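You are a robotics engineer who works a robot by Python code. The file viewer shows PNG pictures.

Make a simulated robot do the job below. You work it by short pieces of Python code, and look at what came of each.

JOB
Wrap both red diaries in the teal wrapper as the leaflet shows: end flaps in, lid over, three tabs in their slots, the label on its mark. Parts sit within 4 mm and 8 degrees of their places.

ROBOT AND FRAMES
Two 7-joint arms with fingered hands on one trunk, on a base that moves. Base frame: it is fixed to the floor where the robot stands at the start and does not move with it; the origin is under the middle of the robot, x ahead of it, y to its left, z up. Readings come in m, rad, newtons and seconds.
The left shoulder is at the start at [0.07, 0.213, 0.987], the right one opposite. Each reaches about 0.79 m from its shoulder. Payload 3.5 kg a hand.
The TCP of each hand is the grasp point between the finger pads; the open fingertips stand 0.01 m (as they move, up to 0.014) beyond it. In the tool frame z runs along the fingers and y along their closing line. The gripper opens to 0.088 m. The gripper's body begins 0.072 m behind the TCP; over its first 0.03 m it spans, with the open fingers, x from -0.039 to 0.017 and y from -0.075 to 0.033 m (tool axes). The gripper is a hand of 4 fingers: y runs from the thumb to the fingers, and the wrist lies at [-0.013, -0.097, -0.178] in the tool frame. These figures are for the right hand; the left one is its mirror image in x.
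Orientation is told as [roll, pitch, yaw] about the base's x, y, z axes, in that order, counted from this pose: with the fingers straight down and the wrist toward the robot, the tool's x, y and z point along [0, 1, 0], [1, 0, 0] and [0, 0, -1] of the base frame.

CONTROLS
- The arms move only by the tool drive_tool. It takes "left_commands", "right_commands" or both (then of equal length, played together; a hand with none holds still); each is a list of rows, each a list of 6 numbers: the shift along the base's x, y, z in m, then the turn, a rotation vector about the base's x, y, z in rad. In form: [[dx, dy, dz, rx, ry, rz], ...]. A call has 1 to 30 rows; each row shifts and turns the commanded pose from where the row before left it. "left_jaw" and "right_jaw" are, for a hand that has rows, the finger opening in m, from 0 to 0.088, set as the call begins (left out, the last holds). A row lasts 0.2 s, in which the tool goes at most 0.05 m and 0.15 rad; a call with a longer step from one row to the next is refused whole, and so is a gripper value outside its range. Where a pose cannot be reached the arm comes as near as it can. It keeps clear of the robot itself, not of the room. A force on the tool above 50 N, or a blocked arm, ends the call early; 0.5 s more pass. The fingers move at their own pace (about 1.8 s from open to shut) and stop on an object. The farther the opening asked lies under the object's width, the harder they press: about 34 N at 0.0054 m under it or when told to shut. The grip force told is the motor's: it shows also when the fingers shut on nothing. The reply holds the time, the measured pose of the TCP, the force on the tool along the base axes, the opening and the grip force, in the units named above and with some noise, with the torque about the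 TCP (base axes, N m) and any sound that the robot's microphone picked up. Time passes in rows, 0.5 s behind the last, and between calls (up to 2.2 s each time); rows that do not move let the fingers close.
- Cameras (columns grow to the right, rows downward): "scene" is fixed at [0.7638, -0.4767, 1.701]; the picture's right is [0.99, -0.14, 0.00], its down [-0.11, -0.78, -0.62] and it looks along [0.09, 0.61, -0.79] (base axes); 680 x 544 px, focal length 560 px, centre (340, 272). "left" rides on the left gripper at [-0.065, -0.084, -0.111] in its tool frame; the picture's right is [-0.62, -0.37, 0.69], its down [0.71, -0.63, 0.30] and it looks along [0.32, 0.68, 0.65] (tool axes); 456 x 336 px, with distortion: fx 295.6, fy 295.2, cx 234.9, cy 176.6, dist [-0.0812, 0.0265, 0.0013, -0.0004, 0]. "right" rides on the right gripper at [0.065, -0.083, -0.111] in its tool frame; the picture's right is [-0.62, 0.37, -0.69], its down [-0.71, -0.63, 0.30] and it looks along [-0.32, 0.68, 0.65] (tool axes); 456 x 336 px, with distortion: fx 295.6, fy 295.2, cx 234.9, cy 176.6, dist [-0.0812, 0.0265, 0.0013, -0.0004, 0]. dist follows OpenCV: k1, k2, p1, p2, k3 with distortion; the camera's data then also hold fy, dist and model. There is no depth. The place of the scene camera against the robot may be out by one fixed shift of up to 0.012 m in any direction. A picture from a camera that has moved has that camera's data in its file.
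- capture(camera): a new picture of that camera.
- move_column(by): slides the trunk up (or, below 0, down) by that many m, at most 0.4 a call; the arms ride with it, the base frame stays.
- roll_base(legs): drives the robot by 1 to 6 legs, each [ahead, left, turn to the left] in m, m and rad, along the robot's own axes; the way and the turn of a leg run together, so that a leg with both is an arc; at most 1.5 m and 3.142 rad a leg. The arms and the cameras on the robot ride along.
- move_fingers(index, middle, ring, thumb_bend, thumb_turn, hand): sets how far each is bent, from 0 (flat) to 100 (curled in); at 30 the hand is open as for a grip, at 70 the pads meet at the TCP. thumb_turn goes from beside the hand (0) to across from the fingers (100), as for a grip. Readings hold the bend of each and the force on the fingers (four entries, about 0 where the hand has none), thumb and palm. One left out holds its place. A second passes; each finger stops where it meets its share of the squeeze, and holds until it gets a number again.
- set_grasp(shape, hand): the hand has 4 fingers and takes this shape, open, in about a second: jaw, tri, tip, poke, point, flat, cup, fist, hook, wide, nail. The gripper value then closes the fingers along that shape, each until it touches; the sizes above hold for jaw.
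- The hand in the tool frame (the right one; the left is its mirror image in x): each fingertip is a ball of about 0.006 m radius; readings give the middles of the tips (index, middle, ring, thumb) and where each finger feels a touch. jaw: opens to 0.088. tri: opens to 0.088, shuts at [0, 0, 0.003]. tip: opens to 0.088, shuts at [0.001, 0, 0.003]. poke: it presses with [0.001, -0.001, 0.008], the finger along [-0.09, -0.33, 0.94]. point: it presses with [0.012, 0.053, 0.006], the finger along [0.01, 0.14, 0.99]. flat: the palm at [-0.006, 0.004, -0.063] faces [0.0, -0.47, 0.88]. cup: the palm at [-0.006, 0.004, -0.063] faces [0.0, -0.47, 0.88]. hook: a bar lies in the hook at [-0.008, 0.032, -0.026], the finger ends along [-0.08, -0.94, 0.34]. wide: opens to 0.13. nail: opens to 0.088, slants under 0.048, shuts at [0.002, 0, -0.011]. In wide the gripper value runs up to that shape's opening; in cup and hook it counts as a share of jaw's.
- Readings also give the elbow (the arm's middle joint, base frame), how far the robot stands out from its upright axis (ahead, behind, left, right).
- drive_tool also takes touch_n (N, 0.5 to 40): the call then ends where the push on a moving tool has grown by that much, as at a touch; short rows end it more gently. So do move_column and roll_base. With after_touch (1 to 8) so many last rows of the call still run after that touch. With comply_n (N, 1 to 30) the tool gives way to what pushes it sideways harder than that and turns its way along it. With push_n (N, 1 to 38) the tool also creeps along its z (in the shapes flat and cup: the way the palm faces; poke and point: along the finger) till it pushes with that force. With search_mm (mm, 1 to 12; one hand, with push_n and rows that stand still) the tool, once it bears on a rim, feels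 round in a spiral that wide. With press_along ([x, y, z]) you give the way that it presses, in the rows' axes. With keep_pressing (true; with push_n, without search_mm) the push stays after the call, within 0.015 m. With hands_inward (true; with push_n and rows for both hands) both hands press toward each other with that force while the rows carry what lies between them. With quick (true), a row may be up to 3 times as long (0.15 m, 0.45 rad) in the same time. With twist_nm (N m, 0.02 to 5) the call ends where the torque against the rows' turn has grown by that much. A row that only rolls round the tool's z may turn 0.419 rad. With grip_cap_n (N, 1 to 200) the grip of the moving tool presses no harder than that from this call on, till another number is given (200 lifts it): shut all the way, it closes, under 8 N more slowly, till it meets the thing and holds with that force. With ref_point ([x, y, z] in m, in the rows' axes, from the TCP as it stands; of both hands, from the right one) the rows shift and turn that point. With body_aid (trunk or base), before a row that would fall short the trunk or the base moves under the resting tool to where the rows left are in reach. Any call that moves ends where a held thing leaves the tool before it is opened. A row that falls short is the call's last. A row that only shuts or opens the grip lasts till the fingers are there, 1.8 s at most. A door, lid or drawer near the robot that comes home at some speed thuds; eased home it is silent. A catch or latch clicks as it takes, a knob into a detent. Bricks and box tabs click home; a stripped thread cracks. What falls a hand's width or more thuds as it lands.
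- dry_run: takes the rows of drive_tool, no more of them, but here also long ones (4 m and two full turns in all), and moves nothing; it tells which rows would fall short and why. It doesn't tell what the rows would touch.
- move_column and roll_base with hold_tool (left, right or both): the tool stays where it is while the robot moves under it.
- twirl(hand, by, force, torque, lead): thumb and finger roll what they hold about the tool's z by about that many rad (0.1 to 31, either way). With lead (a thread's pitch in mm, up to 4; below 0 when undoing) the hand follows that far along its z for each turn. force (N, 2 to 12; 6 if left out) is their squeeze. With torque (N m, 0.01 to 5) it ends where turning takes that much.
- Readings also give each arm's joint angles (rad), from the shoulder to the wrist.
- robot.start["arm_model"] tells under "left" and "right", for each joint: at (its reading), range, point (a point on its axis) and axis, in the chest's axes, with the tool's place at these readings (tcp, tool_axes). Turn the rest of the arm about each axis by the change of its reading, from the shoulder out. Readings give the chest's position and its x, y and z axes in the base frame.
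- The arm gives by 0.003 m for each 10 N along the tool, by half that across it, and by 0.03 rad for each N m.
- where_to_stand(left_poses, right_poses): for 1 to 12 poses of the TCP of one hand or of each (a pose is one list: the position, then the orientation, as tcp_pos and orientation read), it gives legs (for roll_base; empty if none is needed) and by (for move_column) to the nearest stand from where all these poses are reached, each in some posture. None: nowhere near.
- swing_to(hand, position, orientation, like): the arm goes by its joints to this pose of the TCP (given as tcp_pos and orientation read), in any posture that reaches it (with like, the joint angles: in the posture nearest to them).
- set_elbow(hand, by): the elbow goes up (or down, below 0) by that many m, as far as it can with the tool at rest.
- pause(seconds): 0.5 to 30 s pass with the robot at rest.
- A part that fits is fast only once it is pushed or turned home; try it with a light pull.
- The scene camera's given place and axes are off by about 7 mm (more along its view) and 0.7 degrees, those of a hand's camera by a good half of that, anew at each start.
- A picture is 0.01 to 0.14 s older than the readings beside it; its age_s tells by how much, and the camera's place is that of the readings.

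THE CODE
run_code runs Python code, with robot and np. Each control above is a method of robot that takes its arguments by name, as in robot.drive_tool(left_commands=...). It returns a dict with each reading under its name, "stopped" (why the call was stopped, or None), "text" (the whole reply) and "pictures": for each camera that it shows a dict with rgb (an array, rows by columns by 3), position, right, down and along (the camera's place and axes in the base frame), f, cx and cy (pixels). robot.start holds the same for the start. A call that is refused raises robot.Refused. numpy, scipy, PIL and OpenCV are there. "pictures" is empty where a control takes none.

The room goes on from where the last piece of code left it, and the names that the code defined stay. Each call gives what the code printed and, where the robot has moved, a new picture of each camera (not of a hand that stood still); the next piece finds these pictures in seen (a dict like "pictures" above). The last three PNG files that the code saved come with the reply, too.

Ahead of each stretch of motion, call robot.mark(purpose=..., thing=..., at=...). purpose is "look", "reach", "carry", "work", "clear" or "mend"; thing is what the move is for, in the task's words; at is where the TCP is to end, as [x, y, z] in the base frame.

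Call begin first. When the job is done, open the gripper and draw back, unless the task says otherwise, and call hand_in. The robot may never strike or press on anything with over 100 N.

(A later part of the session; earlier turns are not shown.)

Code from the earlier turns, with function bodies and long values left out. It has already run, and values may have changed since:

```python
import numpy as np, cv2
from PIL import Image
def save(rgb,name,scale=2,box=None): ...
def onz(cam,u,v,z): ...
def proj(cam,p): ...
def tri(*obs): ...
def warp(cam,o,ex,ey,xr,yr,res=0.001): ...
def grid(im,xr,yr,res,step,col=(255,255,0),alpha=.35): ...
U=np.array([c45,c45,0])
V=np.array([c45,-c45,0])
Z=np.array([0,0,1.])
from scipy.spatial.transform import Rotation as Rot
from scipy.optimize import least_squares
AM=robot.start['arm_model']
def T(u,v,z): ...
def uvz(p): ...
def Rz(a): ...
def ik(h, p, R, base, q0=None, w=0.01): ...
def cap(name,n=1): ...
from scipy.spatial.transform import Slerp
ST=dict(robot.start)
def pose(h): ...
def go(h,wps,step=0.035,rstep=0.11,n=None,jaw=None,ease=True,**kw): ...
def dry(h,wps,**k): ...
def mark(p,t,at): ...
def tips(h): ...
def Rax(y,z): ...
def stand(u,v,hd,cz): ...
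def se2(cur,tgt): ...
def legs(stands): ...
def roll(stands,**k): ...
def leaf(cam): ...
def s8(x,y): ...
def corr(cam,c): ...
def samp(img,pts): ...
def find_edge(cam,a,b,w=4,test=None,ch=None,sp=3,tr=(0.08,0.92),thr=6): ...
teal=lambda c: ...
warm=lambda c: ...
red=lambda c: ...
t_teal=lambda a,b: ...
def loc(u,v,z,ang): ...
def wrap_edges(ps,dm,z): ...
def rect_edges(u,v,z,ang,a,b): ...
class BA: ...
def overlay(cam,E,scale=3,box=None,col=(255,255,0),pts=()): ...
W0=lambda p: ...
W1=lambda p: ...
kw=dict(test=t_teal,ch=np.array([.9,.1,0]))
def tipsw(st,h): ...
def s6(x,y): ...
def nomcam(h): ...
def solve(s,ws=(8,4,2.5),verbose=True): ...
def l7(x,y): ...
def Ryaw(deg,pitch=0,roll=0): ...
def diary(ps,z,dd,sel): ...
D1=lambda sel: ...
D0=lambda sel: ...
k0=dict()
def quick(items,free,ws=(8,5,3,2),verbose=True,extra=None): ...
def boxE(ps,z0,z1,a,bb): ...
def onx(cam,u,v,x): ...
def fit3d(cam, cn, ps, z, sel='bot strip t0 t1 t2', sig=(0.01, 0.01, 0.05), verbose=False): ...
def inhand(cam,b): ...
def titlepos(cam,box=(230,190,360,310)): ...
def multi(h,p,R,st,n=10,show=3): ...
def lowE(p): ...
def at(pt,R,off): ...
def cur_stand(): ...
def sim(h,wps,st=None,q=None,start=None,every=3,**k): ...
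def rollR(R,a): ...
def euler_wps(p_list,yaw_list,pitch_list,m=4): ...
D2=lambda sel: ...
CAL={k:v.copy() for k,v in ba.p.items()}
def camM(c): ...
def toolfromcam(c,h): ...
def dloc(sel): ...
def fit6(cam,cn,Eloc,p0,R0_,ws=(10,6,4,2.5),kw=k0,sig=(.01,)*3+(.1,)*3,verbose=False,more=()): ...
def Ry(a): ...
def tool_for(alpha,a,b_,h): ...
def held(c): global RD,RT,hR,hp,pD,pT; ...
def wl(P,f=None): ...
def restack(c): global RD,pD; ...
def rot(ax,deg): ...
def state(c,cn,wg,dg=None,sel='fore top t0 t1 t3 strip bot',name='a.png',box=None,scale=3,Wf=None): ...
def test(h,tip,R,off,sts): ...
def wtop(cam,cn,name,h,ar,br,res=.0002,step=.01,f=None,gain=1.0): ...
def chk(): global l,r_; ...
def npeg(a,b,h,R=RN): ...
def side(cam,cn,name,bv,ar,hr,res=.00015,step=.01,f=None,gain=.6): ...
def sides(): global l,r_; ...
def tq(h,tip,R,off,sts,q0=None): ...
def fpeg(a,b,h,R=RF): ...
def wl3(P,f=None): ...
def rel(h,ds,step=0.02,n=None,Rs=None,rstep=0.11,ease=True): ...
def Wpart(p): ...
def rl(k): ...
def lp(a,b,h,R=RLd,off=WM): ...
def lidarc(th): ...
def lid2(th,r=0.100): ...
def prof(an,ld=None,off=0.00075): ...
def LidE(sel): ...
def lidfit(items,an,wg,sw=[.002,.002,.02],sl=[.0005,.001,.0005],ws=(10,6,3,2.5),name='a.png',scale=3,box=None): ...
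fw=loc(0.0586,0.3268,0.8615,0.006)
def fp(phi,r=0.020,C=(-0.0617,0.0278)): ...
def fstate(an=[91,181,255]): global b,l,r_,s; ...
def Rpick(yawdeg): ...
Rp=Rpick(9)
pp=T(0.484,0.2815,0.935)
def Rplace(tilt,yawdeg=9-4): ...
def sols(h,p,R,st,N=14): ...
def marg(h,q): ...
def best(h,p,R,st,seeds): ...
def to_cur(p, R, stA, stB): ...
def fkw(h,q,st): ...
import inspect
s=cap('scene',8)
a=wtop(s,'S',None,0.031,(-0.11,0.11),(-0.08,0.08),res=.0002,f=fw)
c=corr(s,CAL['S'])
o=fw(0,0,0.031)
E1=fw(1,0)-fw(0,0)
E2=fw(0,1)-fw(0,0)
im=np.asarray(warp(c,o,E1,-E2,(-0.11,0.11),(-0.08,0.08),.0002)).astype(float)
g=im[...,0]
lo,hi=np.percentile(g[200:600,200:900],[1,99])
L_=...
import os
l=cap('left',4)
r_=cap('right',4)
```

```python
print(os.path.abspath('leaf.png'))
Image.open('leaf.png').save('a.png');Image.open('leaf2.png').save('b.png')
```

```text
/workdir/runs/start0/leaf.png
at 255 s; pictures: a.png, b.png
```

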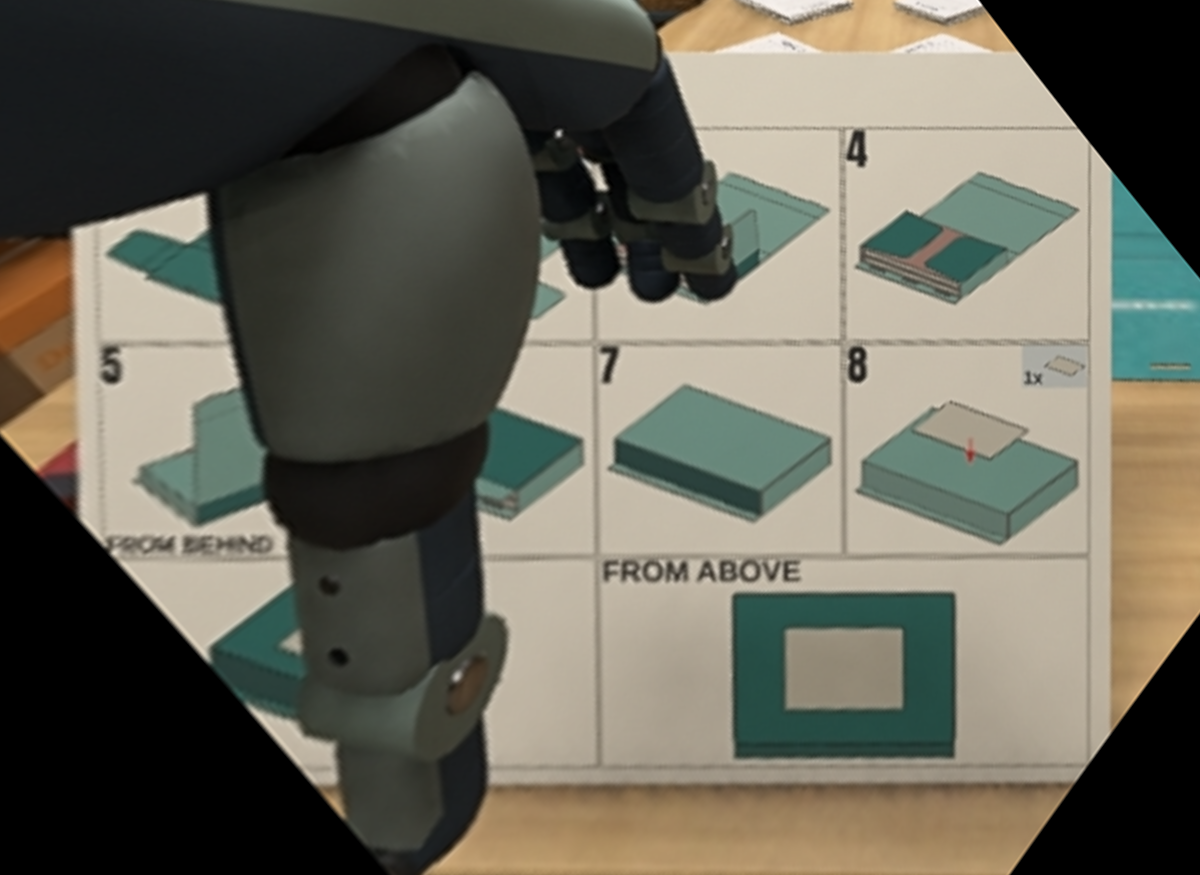

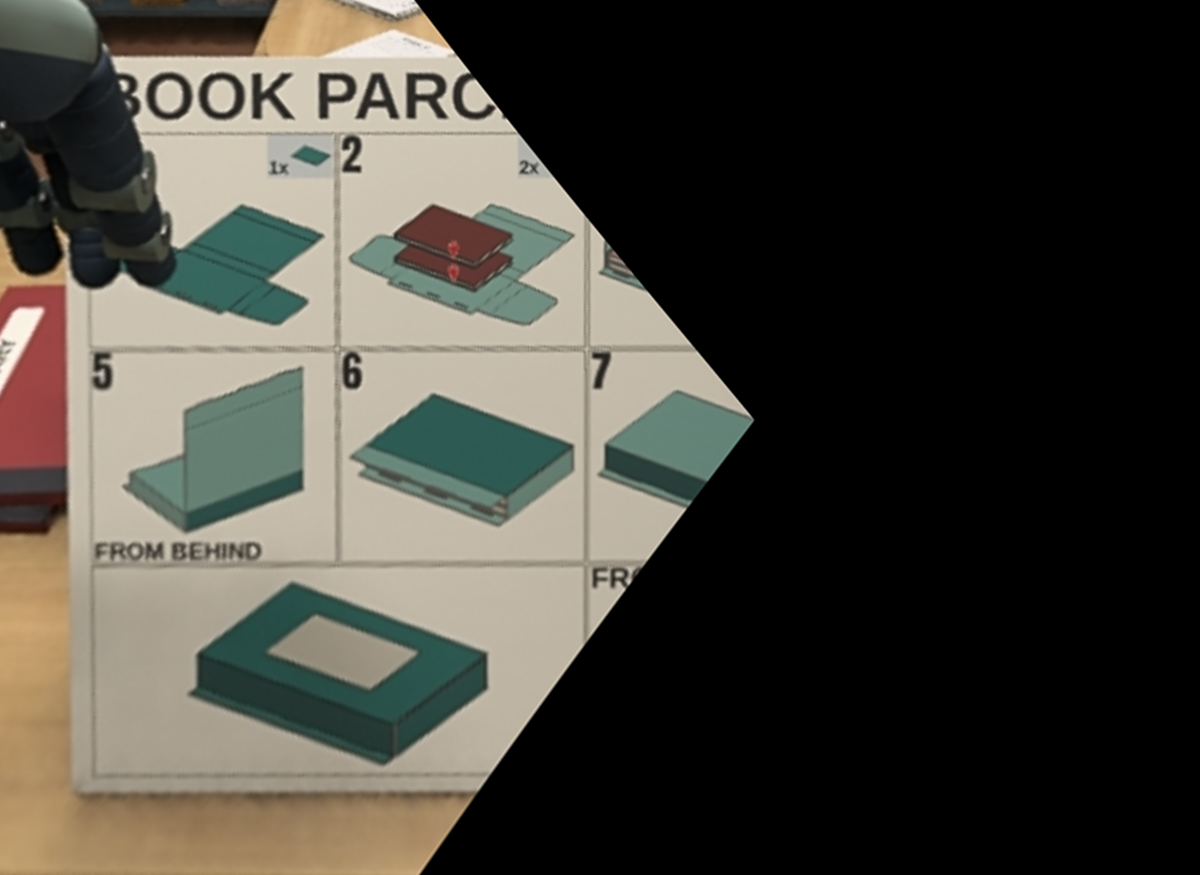

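```python
print(ST['stands out'],ST['chest position'],ST['robot x, y, heading'])
pR,RR=pose('right');print(uvz(pR),[ (RR[:,i]@U).round(2) for i in range(3)],[ (RR[:,i]@V).round(2) for i in range(3)],RR[2].round(2))
print({k:v for k,v in ST.items() if k.startswith('right')})
```

```text
[0.68, 0.265, 0.486, 0.499] [0.2262, -0.4617, 1.0864] [0.2219, -0.466, 0.786]
[0.221  0.6202 1.0191] [np.float64(-0.01), np.float64(-0.12), np.float64(0.99)] [np.float64(0.98), np.float64(-0.2), np.float64(-0.01)] [-0.2  -0.97 -0.12]
{'right_tcp_pos': [0.8958, -0.1973, 1.0191], 'right_orientation': [-1.019, 1.331, 2.907], 'right_contact_force': [-0.3, 0.2, -0.7], 'right_wrist_torque': [0.0, -0.01, -0.02], 'right_width': 0.0752, 'right_gripper_force': 0.0, 'right_shape': 'fingers', 'right_bend': [27.0, 26.0, 26.0, 37.0, 100.0], 'right_finger forces': [0.0, 0.1, 0.0, 0.1, 0.0, 0.1], 'right_fingertips': [[0.0051, 0.0547, -0.0017], [-0.0089, 0.0558, 0.0004], [-0.0228, 0.0563, -0.0032], [-0.003, -0.0337, 0.0036]], 'right_joint angles': [1.979, 0.911, 1.349, 1.593, 0.951, 0.152, 2.353], 'right_elbow': [0.7075, -0.5807, 1.1648], "right joints allow a turn about the tool's z of": [2.967, -2.269], 'right_touch': [None, None, None, [-0.0026, -0.0278, 0.0058]], 'right_mean force': [4.03, -3.92, 1.11], 'right_still pressing with': 7}
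at 255 s; pictures: none, as the robot has not moved
```

```python
stP=stand(-0.33,0.31,70,1.0864);st0=cur_stand()
print(uvz(np.array([st0[0],st0[1],0])),uvz(pp),Rp.round(2))
qp=[1.6,0.36,1.5,0.83,1.0,0.72,2.43]
def show_q(q,st,h='right'):
    a,R,pts=fkw(h,q,st)
    camp=a+R@np.array([0.065 if h=='right' else -0.065,-0.083,-0.111])
    return 'q %s tcp %s cam %s j7 %s j6 %s j5 %s elb %s'%(q.round(2),uvz(a).round(3),uvz(camp).round(2),uvz(pts[6]).round(3),uvz(pts[5]).round(3),uvz(pts[4]).round(3),uvz(pts[3]).round(3))
for back,up in[(0,0),(0.03,0),(0.05,0),(0.07,0.0),(0.07,0.03),(0.08,0.06),(0,0.03),(0,0.06)]:
    p=pp-back*Rp[:,2]+up*Z
    q,e,er,pts=ik('right',p,Rp,stP,qp)
    print(back,up,'%.4f %.3f'%(e,er),show_q(q,stP))
print(np.array(AM['right']['range']))
q=np.array(ST['right_joint angles'])
for t in np.linspace(0,1,5):
    st=stand(-0.4456+t*0.1156,0.3338-t*0.0238,45+25*t,1.0864);print(show_q(q,st))
```

```text
[-0.4395  0.3337  0.    ] [0.484  0.2815 0.935 ] [[ 0.59 -0.    0.81]
 [-0.81 -0.    0.59]
 [ 0.   -1.    0.  ]]
0 0 0.0000 0.000 q [1.6  0.33 1.5  0.74 0.96 0.68 2.38] tcp [0.484 0.282 0.935] cam [0.36 0.33 1.02] j7 [0.354 0.248 0.999] j6 [0.31  0.241 1.032] j5 [0.281 0.269 1.092] elb [0.112 0.415 1.094]
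0.03 0 0.0000 0.000 q [1.6  0.39 1.53 0.95 1.09 0.78 2.53] tcp [0.454 0.277 0.935] cam [0.33 0.32 1.02] j7 [0.324 0.243 0.999] j6 [0.281 0.237 1.032] j5 [0.26  0.263 1.096] elb [0.115 0.432 1.096]
0.05 0 0.0000 0.000 q [1.6  0.41 1.55 1.06 1.18 0.83 2.64] tcp [0.435 0.274 0.935] cam [0.31 0.32 1.02] j7 [0.304 0.24  0.999] j6 [0.261 0.233 1.032] j5 [0.246 0.257 1.099] elb [0.116 0.439 1.096]
0.07 0.0 0.0000 0.000 q [1.6  0.42 1.56 1.15 1.28 0.86 2.75] tcp [0.415 0.271 0.935] cam [0.3  0.32 1.02] j7 [0.285 0.237 0.999] j6 [0.241 0.23  1.032] j5 [0.231 0.25  1.101] elb [0.116 0.442 1.096]
0.07 0.03 0.0000 0.000 q [1.66 0.42 1.58 1.14 1.34 0.83 2.76] tcp [0.415 0.271 0.965] cam [0.3  0.32 1.05] j7 [0.285 0.237 1.029] j6 [0.241 0.23  1.062] j5 [0.229 0.248 1.131] elb [0.115 0.44  1.113]
0.08 0.06 0.0000 0.000 q [1.72 0.4  1.58 1.17 1.44 0.79 2.82] tcp [0.405 0.269 0.995] cam [0.29 0.32 1.08] j7 [0.275 0.236 1.059] j6 [0.231 0.229 1.092] j5 [0.218 0.243 1.161] elb [0.112 0.438 1.131]
0 0.03 0.0000 0.000 q [1.65 0.33 1.52 0.73 1.02 0.67 2.37] tcp [0.484 0.282 0.965] cam [0.36 0.33 1.05] j7 [0.354 0.248 1.029] j6 [0.31  0.241 1.062] j5 [0.28  0.268 1.122] elb [0.111 0.414 1.11 ]
0 0.06 0.0000 0.000 q [1.71 0.31 1.54 0.7  1.07 0.66 2.35] tcp [0.484 0.282 0.995] cam [0.36 0.33 1.08] j7 [0.354 0.248 1.059] j6 [0.31  0.241 1.092] j5 [0.279 0.268 1.151] elb [0.108 0.41  1.125]
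[[-1.1519  2.9671]
 [-0.4014  2.5656]
 [-2.5656  2.5656]
 [ 0.0349  2.5133]
 [-1.4661  1.4661]
 [-2.0071  2.0071]
 [-3.002   3.002 ]]
q [1.98 0.91 1.35 1.59 0.95 0.15 2.35] tcp [0.212 0.622 1.021] cam [0.11 0.7  1.1 ] j7 [0.087 0.624 1.101] j6 [0.047 0.631 1.139] j5 [0.001 0.649 1.191] elb [-0.189  0.763  1.162]
q [1.98 0.91 1.35 1.59 0.95 0.15 2.35] tcp [0.269 0.543 1.021] cam [0.18 0.63 1.1 ] j7 [0.145 0.558 1.101] j6 [0.106 0.569 1.139] j5 [0.062 0.592 1.191] elb [-0.115  0.726  1.162]
q [1.98 0.91 1.35 1.59 0.95 0.15 2.35] tcp [0.317 0.461 1.021] cam [0.24 0.56 1.1 ] j7 [0.195 0.49  1.101] j6 [0.158 0.505 1.139] j5 [0.116 0.533 1.191] elb [-0.044  0.685  1.162]
q [1.98 0.91 1.35 1.59 0.95 0.15 2.35] tcp [0.357 0.378 1.021] cam [0.29 0.49 1.1 ] j7 [0.239 0.419 1.101] j6 [0.203 0.439 1.139] j5 [0.165 0.471 1.191] elb [0.022 0.639 1.162]
q [1.98 0.91 1.35 1.59 0.95 0.15 2.35] tcp [0.388 0.293 1.021] cam [0.33 0.41 1.1 ] j7 [0.275 0.348 1.101] j6 [0.242 0.371 1.139] j5 [0.208 0.407 1.191] elb [0.084 0.59  1.162]
at 255 s; pictures: none, as the robot has not moved
```

```python
pl,Rl=pose('left')
tgt=T(0.02,0.14,0.905)
mark('clear','teal wrapper',tgt)
r=go('left',[(T(0.045,0.153,0.862),None),(tgt,None)],step=0.025)
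print(uvz(tips('left')).round(3))
if not r['stopped']:
    mark('reach','label',T(0.39,0.293,1.02))
    r=roll([(-0.33,0.31,70)])
```

```text
t 256.2 stopped: None
  left uvz [0.0186 0.1411 0.905 ] ori [-0.003, -0.203, -0.803] F [0.0, -0.8, 0.0] T [0.04, 0.0, 0.0] w 0.0307 gf 0.0 ff [0.1, 0.1, 0.0, 0.0, 0.0, 0.1] q [2.225, 0.916, 0.653, 1.747, 0.325, -0.845, -1.962]
  > left joints allow a turn about the tool's z of: [2.094, -5.585]
[[ 0.007  0.217  0.943]
 [ 0.026  0.226  0.939]
 [ 0.044  0.218  0.941]
 [-0.016  0.18   0.954]]
[[ 0.119 -0.002  0.436]]
t 258.6 stopped: None
  left uvz [ 0.0063 -0.0661  0.9033] ori [-0.003, -0.202, -0.354] F [0.1, -0.9, -0.3] T [-0.01, 0.02, 0.03] w 0.0307 gf 0.1 ff [0.0, 0.1, 0.1, 0.1, 0.1, 0.0] q [2.224, 0.915, 0.653, 1.747, 0.325, -0.845, -1.962]
  right uvz [0.3949 0.2775 1.0199] ori [-1.016, 1.332, -2.927] F [0.0, 0.4, -0.3] T [0.0, 0.01, -0.03] w 0.0752 gf 0.0 ff [0.1, 0.0, 0.0, 0.0, 0.0, 0.0] q [1.981, 0.911, 1.349, 1.593, 0.953, 0.152, 2.354]
base uv [-0.3262  0.3101] 71.04676659622208 [0.68, 0.265, 0.513, 0.499] [0.2887, -0.361, 1.088]
at 259 s; pictures: scene, right, left
```

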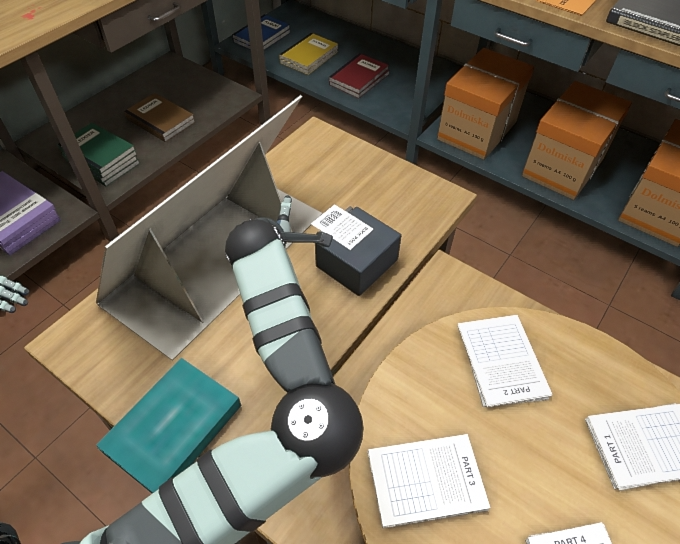

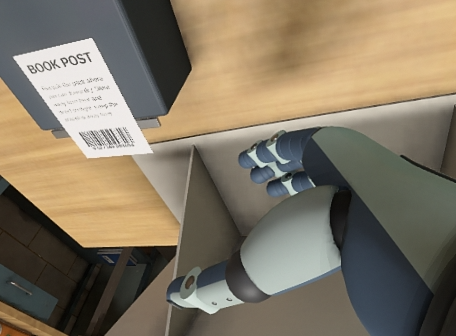

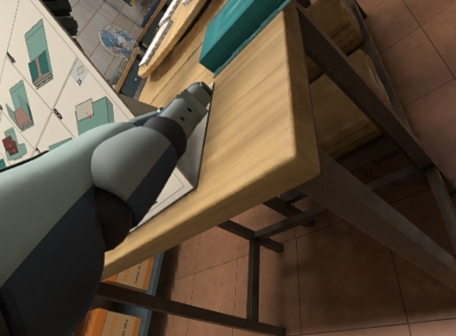

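```python
RA=cap('right',6);SA=cap('scene',6)
save(RA['rgb'],'a.png',5,(0,10,210,190))
save(SA['rgb'],'b.png',8,(295,190,415,300))
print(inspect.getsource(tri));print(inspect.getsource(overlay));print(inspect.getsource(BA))
```

```text
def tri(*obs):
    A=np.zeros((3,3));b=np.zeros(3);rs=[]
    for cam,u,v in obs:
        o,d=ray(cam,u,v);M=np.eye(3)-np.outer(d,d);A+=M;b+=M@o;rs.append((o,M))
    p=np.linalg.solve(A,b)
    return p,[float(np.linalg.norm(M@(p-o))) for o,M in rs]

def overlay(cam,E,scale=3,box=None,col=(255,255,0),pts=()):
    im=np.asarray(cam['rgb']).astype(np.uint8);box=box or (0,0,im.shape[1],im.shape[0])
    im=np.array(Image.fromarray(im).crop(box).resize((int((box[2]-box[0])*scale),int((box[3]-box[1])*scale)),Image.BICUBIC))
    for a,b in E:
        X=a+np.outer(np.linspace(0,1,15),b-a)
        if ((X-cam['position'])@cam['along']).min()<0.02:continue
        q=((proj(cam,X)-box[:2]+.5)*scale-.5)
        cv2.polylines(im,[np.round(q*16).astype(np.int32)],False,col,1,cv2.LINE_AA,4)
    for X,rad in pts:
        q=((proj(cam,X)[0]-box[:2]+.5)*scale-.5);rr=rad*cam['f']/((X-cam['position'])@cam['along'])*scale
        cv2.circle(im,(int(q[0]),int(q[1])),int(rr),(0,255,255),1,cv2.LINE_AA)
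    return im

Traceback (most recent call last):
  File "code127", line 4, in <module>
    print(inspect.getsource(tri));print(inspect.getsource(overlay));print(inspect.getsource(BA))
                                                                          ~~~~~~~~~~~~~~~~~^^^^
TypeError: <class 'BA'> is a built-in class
at 259 s; pictures: a.png, b.png
```

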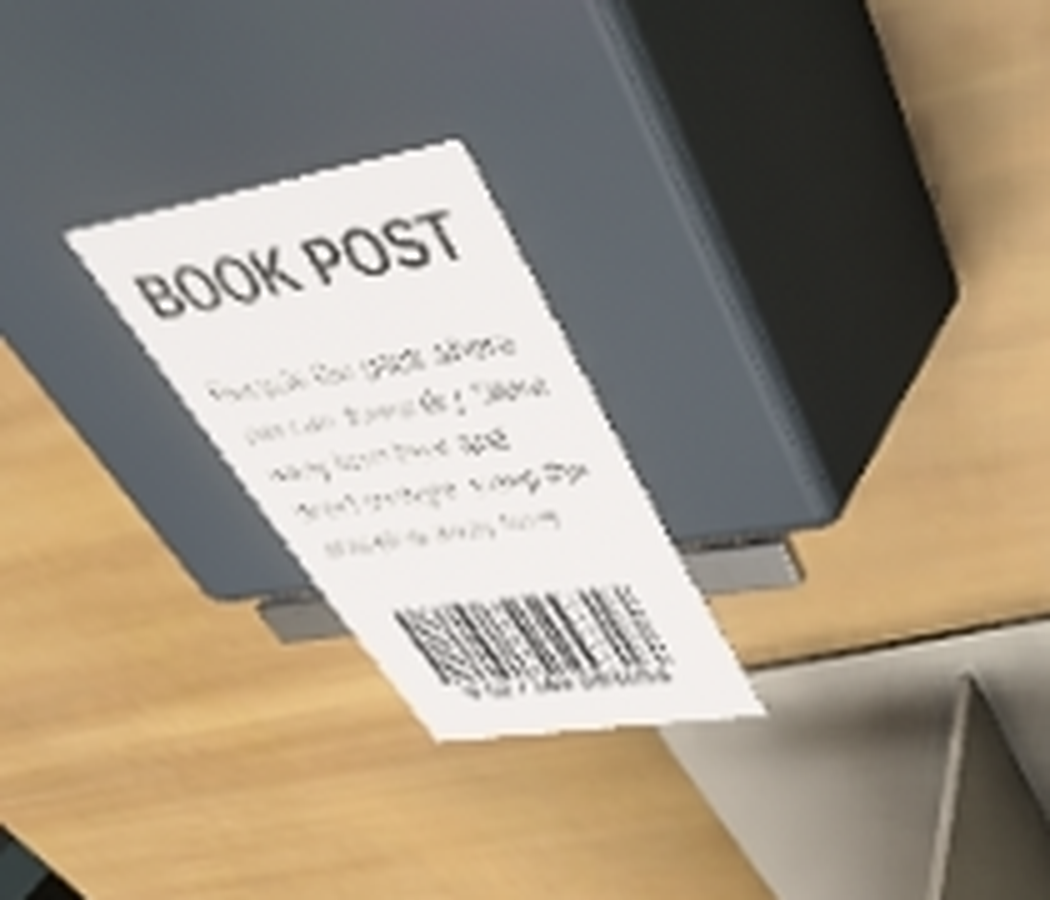

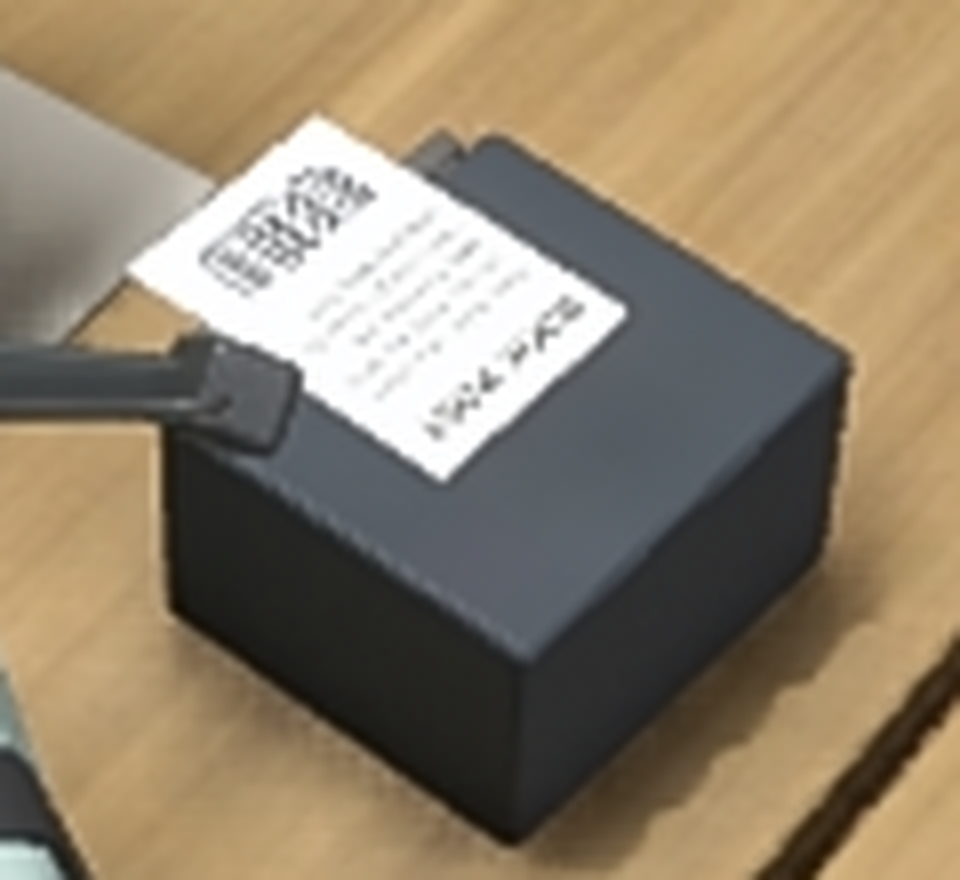

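```python
cRA=corr(RA,CAL['R']);cSA=corr(SA,CAL['S'])
fr_=lambda x,y:((x+.5)/5-.5,(y+.5)/5-.5+10)
fs_=lambda x,y:((x+.5)/8-.5+295,(y+.5)/8-.5+190)
# corners: near-front(U low,V low), far-front, far-back, near-back
pr=[fr_(768,714),fr_(437,742),fr_(63,234),fr_(460,139)]
ps=[fs_(127,269),fs_(318,114),fs_(629,312),fs_(443,483)]
for a,b in zip(pr,ps):
    P_,e=tri((cRA,*a),(cSA,*b));print(uvz(P_).round(4),np.round(e,4))
def lab_pts(x,hw,hl):
    R=Rot.from_rotvec(x[3:6]).as_matrix();c=T(x[0],x[1],x[2])
    return np.array([c+R@(sa*hw*U+sb*hl*V) for sa,sb in[(-1,-1),(1,-1),(1,1),(-1,1)]])
def F(x):
    P_=lab_pts(x,x[6],x[7]);return np.r_[(proj(cRA,P_)-pr).ravel(),(proj(cSA,P_)-ps).ravel()*2,x[3:5]*300]
o=least_squares(F,[0.5,0.32,0.935,0,0,0,0.033,0.049]);print(o.x.round(4),o.fun.round(2));print(uvz(lab_pts(o.x,*o.x[6:])).round(4))
# from hand cam only with the leaflet's size
for hw,hl in[(0.0325,0.0475),(0.032,0.047),(0.033,0.049)]:
    o2=least_squares(lambda x:np.r_[(proj(cRA,lab_pts(x,hw,hl))-pr).ravel(),x[3:5]*100],o.x[:6]);print(hw,hl,o2.x.round(4),o2.fun.round(2))
for nm,xy in[('bar near tip',(803,582)),('bar near root',(785,541)),('bar far tip',(280,643)),('box near corner',(835,520))]:
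    print(nm,uvz(onz(cRA,*fr_(*xy),o.x[2]-0.001)).round(4))
```

```text
[0.4737 0.2679 0.9306] [0.0015 0.0015]
[0.5435 0.2722 0.928 ] [0.0007 0.0007]
[0.5343 0.3695 0.9291] [0.0005 0.0005]
[0.4705 0.3623 0.9235] [0.0008 0.0008]
[ 0.5058  0.3175  0.9274  0.0002 -0.0001 -0.0866  0.0343  0.049 ] [-1.44 -0.71 -0.33 -0.58  0.25  0.39 -1.1   0.26 -1.84  0.38 -0.62 -0.5   0.67  0.66 -1.23  0.67  0.06 -0.04]
[[0.4759 0.2658 0.9274]
 [0.5441 0.2717 0.9275]
 [0.5357 0.3693 0.9275]
 [0.4674 0.3634 0.9274]]
0.0325 0.0475 [ 0.4971  0.3207  0.9358  0.     -0.0066 -0.0946] [-0.55  0.45  0.56  0.23  0.33 -0.48 -0.27 -0.07  0.   -0.66]
0.032 0.047 [ 0.4951  0.3216  0.9377  0.0002 -0.0078 -0.0957] [-0.63  0.52  0.67  0.27  0.39 -0.59 -0.34 -0.05  0.02 -0.78]
0.033 0.049 [ 0.5015  0.3186  0.9313  0.0005 -0.0104 -0.0982] [-0.81  0.69  0.9   0.35  0.53 -0.83 -0.49 -0.02  0.05 -1.04]
bar near tip [0.4556 0.2883 0.9264]
bar near root [0.4547 0.296  0.9264]
bar far tip [0.5607 0.2975 0.9264]
box near corner [0.4449 0.2977 0.9264]
at 259 s; pictures: none, as the robot has not moved
```

```python
Rp=Rpick(7)
pre=T(0.432,0.274,0.933)
wps=[(T(0.41,0.274,0.965),Slerp([0,1],Rot.from_matrix([pose('right')[1],Rp]))(0.65).as_matrix()),(pre,Rp)]
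sim('right',wps,step=0.025,rstep=0.09,every=1)
dry('right',wps+[(T(0.484,0.281,0.933),Rp)],step=0.025,rstep=0.09)
```

```text
0 [1.98 0.91 1.35 1.59 0.95 0.15 2.35] 0.0000 0.000 tcp [0.395 0.278 1.02 ] j6 [0.25 0.36 1.14] j5 [0.22 0.39 1.19] elb [0.1  0.58 1.16]
1 [1.97 0.88 1.34 1.6  0.96 0.22 2.41] 0.0000 0.000 tcp [0.395 0.277 1.013] j6 [0.25 0.35 1.13] j5 [0.21 0.38 1.18] elb [0.1  0.57 1.16]
2 [1.95 0.85 1.32 1.61 0.98 0.3  2.48] 0.0000 0.000 tcp [0.397 0.276 1.003] j6 [0.24 0.33 1.12] j5 [0.21 0.37 1.18] elb [0.1  0.56 1.16]
3 [1.93 0.8  1.3  1.59 1.01 0.39 2.56] 0.0000 0.000 tcp [0.4   0.275 0.992] j6 [0.24 0.32 1.11] j5 [0.21 0.35 1.17] elb [0.11 0.55 1.16]
4 [1.9  0.72 1.28 1.55 1.05 0.48 2.65] 0.0000 0.000 tcp [0.405 0.274 0.978] j6 [0.24 0.3  1.09] j5 [0.21 0.32 1.15] elb [0.11 0.52 1.16]
5 [1.86 0.65 1.26 1.49 1.09 0.55 2.74] 0.0000 0.000 tcp [0.41  0.274 0.964] j6 [0.24 0.28 1.07] j5 [0.21 0.3  1.14] elb [0.12 0.5  1.15]
6 [1.83 0.57 1.24 1.4  1.12 0.6  2.8 ] 0.0000 0.000 tcp [0.417 0.274 0.952] j6 [0.24 0.26 1.06] j5 [0.22 0.28 1.12] elb [0.12 0.48 1.15]
7 [1.79 0.5  1.23 1.31 1.14 0.63 2.84] 0.0000 0.000 tcp [0.425 0.274 0.942] j6 [0.25 0.25 1.04] j5 [0.23 0.26 1.11] elb [0.12 0.46 1.14]
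8 [1.76 0.45 1.22 1.21 1.14 0.64 2.86] 0.0000 0.000 tcp [0.432 0.274 0.933] j6 [0.26 0.24 1.03] j5 [0.23 0.25 1.1 ] elb [0.12 0.44 1.13]
every row is in reach
right fingertips at the last pose, as now bent (base frame): [[0.845, 0.223, 0.877], [0.838, 0.235, 0.876], [0.827, 0.244, 0.876], [0.844, 0.233, 0.966]]
at 259 s; pictures: scene
```

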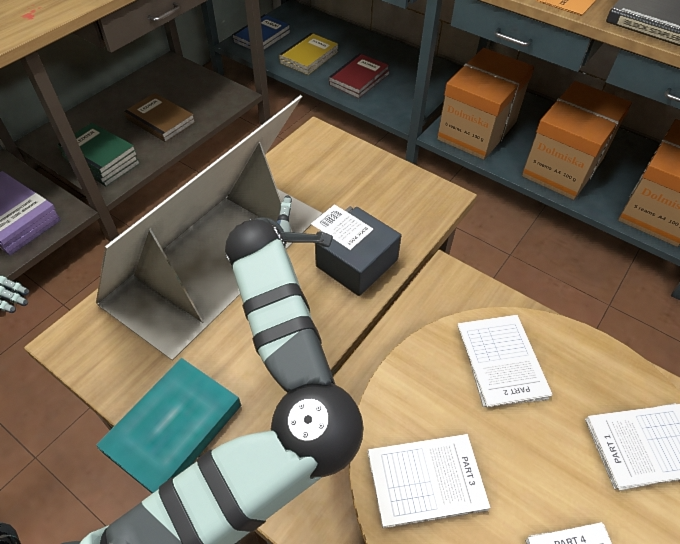

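```python
mark('reach','label',T(0.484,0.281,0.933))
r=go('right',wps,step=0.025,rstep=0.09,jaw=0.032)
print(r['right_shape'],r['right_fingertips'],uvz(np.array(r['right_elbow'])))
RB=cap('right',6);SB=cap('scene',4)
save(RB['rgb'],'a.png',2.5);save(SB['rgb'],'b.png',4,(180,120,430,340))
```

```text
t 260.7 stopped: None
  right uvz [0.4316 0.2756 0.9315] ori [1.519, 1.566, -0.962] F [-0.4, 0.0, 0.1] T [-0.04, -0.01, -0.02] w 0.0315 gf 0.0 ff [0.1, 0.1, 0.0, 0.1, 0.1, 0.0] q [1.77, 0.445, 1.208, 1.223, 1.15, 0.641, 2.871]
  > right joints allow a turn about the tool's z of: [2.618, -0.873]
wide [[0.0052, 0.0222, 0.0027], [-0.0093, 0.0216, 0.0028], [-0.0239, 0.023, 0.0004], [-0.0004, -0.0221, 0.0028]] [0.1211 0.439  1.134 ]
at 261 s; pictures: scene, right, a.png, b.png
```

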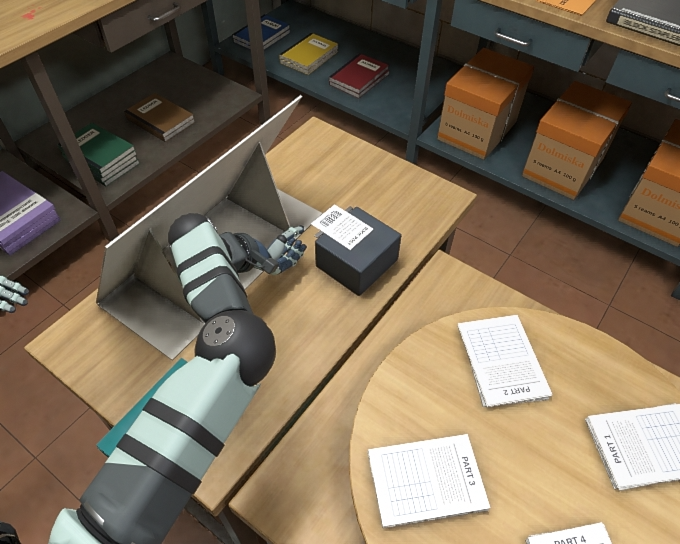

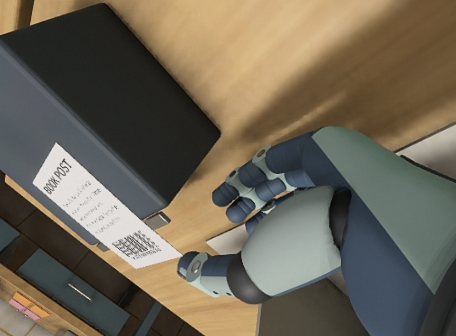

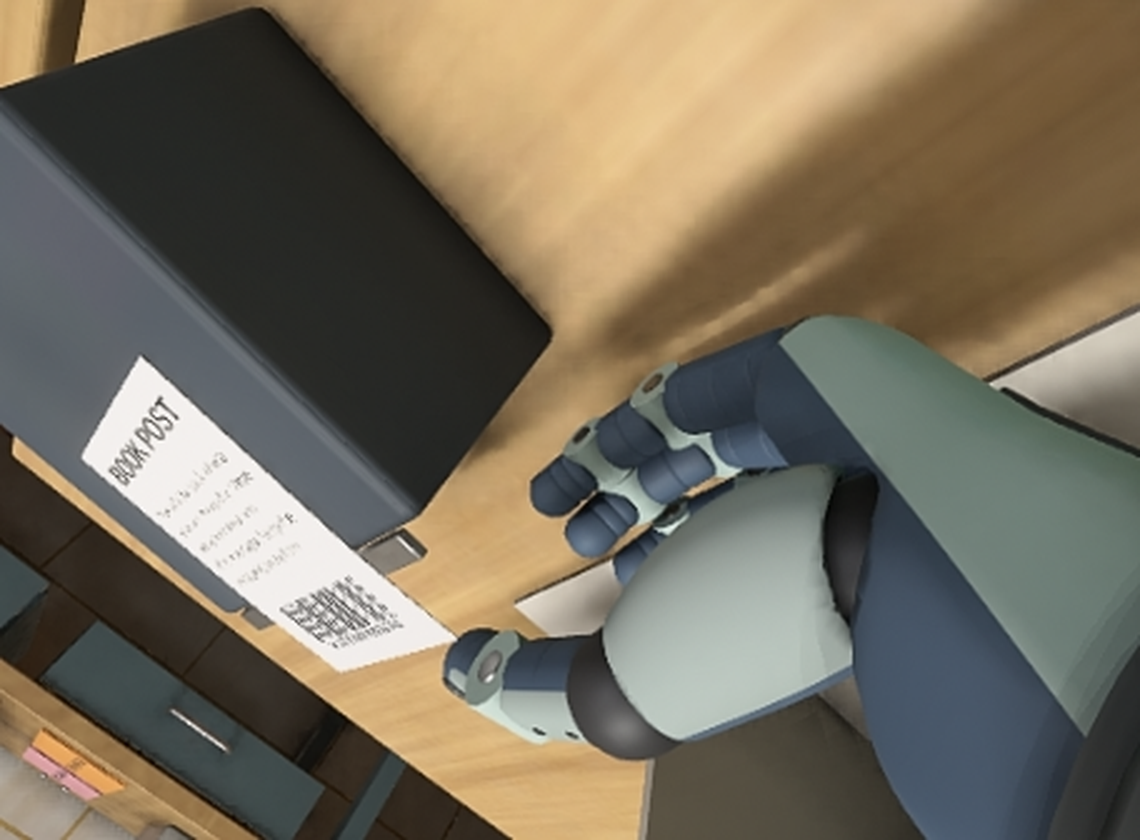

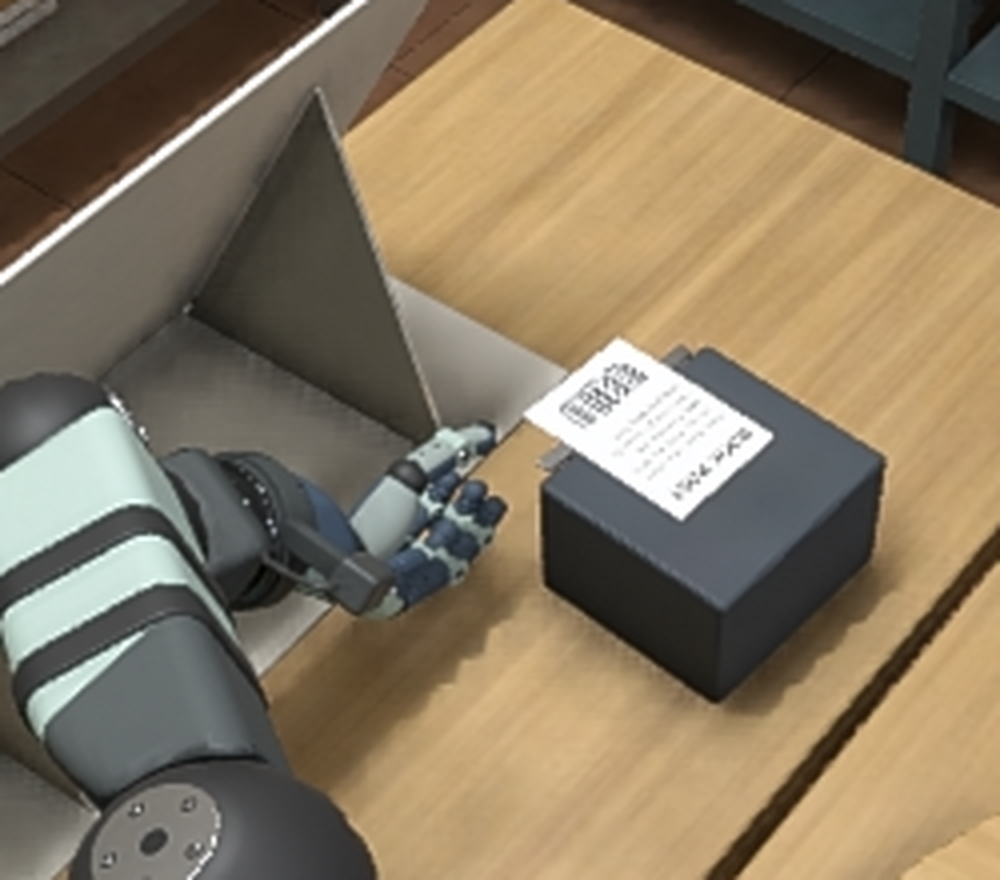

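```python
cRB=corr(RB,CAL['R']);cSB=corr(SB,CAL['S'])
fb_=lambda x,y:((x+.5)/2.5-.5,(y+.5)/2.5-.5)
pb=[fb_(457,638),fb_(341,672),fb_(80,455),fb_(140,354)]
for a,b,c_ in zip(pr,ps,pb):
    P_,e=tri((cRA,*a),(cRB,*c_));P2,e2_=tri((cSA,*b),(cRB,*c_));print(uvz(P_).round(4),np.round(e,4),uvz(P2).round(4),np.round(e2_,4))
def F(x):
    P_=lab_pts(x,x[6],x[7]);return np.r_[(proj(cRA,P_+x[8:11])-pr).ravel(),(proj(cRB,P_)-pb).ravel(),(proj(cSA,P_+x[11:14])-ps).ravel()*2,x[3:5]*100,x[8:11]*500,x[11:14]*200]
o=least_squares(F,np.r_[0.5,0.32,0.935,0,0,0,0.033,0.049,np.zeros(6)]);print(o.x.round(4),o.fun.round(2));LP=lab_pts(o.x,*o.x[6:8]);print(uvz(LP).round(4))
for nm,a,b in[('bar near tip',(803,582),(427,551)),('bar near root',(785,541),(408,528)),('box bottom',(958,295),(552,335))]:
    P_,e=tri((cRA,*fr_(*a)),(cRB,*fb_(*b)));print(nm,uvz(P_).round(4),np.round(e,4))
im=overlay(cRB,[(LP[i],LP[(i+1)%4]) for i in range(4)],4,(20,120,320,330),pts=[(t,0.006) for t in tips('right')]);Image.fromarray(im).save('a.png')
im=overlay(cSB,[(LP[i],LP[(i+1)%4]) for i in range(4)],8,(260,190,390,290),pts=[(t,0.006) for t in tips('right')]);Image.fromarray(im).save('b.png')
```

```text
[0.4697 0.2692 0.9343] [0.0006 0.0006] [0.4746 0.2681 0.9317] [0.0011 0.0011]
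[0.5374 0.2743 0.9337] [0.0009 0.0009] [0.5405 0.2741 0.9326] [0.0013 0.0013]
[0.5279 0.3702 0.9346] [0.0006 0.0006] [0.5317 0.3708 0.9333] [0.0003 0.0003]
[0.4619 0.364  0.9342] [0.0007 0.0007] [0.4664 0.3652 0.9317] [0.0007 0.0007]
[ 0.5     0.3189  0.9343  0.0009 -0.0044 -0.0884  0.0333  0.048   0.0002 -0.0009 -0.0009  0.0029 -0.0006 -0.0003] [-0.21  0.09  0.41  0.25  0.1   0.12 -0.27 -0.16  0.12  0.21 -0.42 -0.34  0.42  0.23 -0.18 -0.32 -0.08  0.11  0.2  -0.1   0.41  0.38 -0.62 -0.39
  0.09 -0.44  0.08 -0.47 -0.44  0.57 -0.12 -0.05]
[[0.4711 0.2682 0.934 ]
 [0.5375 0.2741 0.9343]
 [0.529  0.3696 0.9345]
 [0.4626 0.3638 0.9342]]
bar near tip [0.4523 0.291  0.9314] [0.0003 0.0003]
bar near root [0.4525 0.2975 0.9299] [0.0004 0.0004]
box bottom [0.4416 0.2999 0.8616] [0.001 0.001]
at 261 s; pictures: a.png, b.png
```

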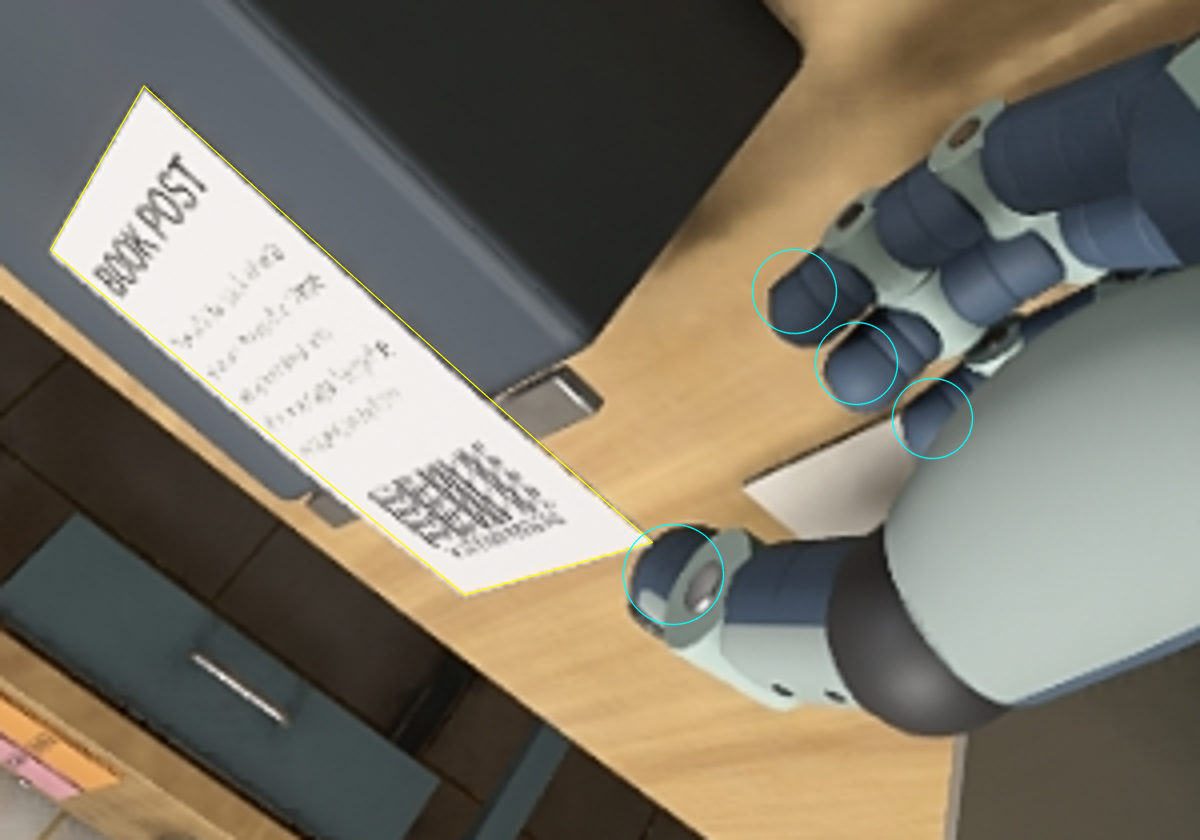

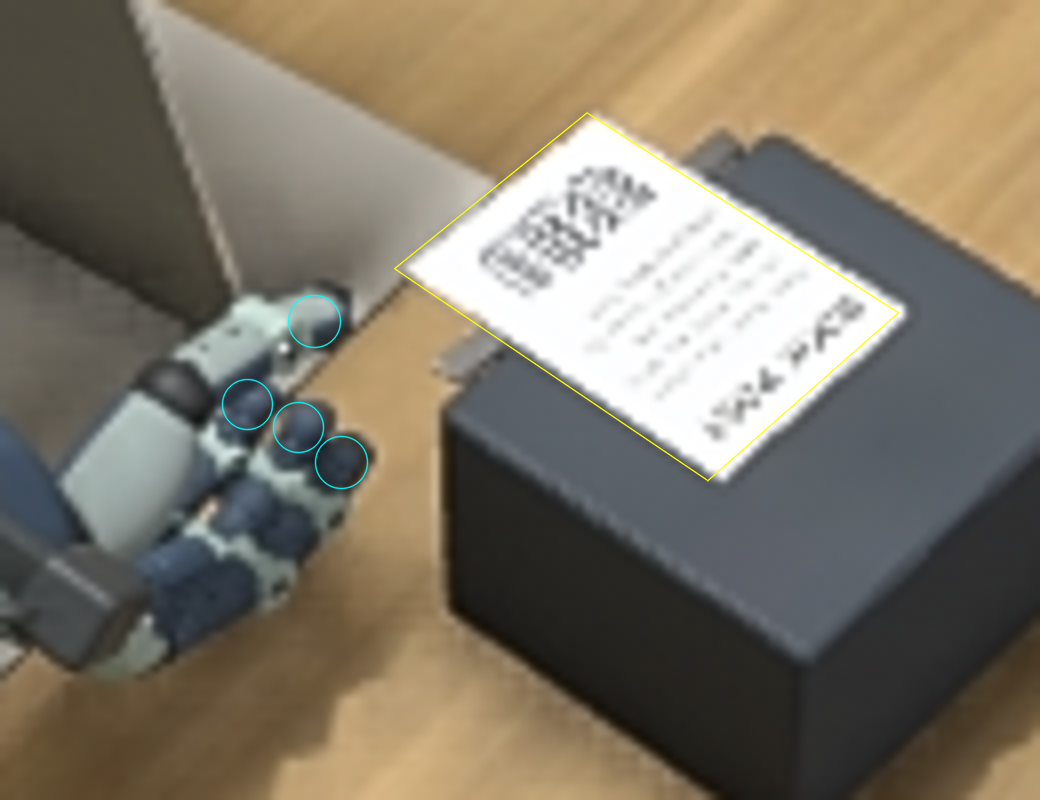

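```python
pR,RR=pose('right')
ppk=T(0.483,0.2812,0.934)
r=go('right',[(ppk,Rp)],step=0.015,n=4)
RC=cap('right',6);SC=cap('scene',4)
im=overlay(corr(RC,CAL['R']),[(LP[i],LP[(i+1)%4]) for i in range(4)],4,(60,120,320,330),pts=[(t,0.006) for t in tips('right')]);Image.fromarray(im).save('a.png')
im=overlay(corr(SC,CAL['S']),[(LP[i],LP[(i+1)%4]) for i in range(4)],8,(260,190,390,290),pts=[(t,0.006) for t in tips('right')]);Image.fromarray(im).save('b.png')
ex=(LP[1]-LP[0])/np.linalg.norm(LP[1]-LP[0]);ey=(LP[3]-LP[0])/np.linalg.norm(LP[3]-LP[0])
print(((tips('right')-LP[0])@np.stack([ex,ey,Z],1)).round(4))
```

```text
t 262.7 stopped: None
  right uvz [0.484  0.2805 0.9346] ori [-2.628, 1.566, 1.182] F [0.7, -0.3, -0.8] T [-0.03, -0.01, -0.02] w 0.0317 gf 0.2 ff [0.0, 0.0, 0.0, 0.0, 0.0, 0.1] q [1.74, 0.387, 1.164, 0.937, 0.965, 0.511, 2.646]
  > right joints allow a turn about the tool's z of: [2.443, -0.349]
[[ 0.0165  0.0163 -0.0216]
 [ 0.017   0.0018 -0.021 ]
 [ 0.015  -0.0128 -0.0224]
 [ 0.0167  0.0109  0.0227]]
at 263 s; pictures: scene, right, a.png, b.png
```

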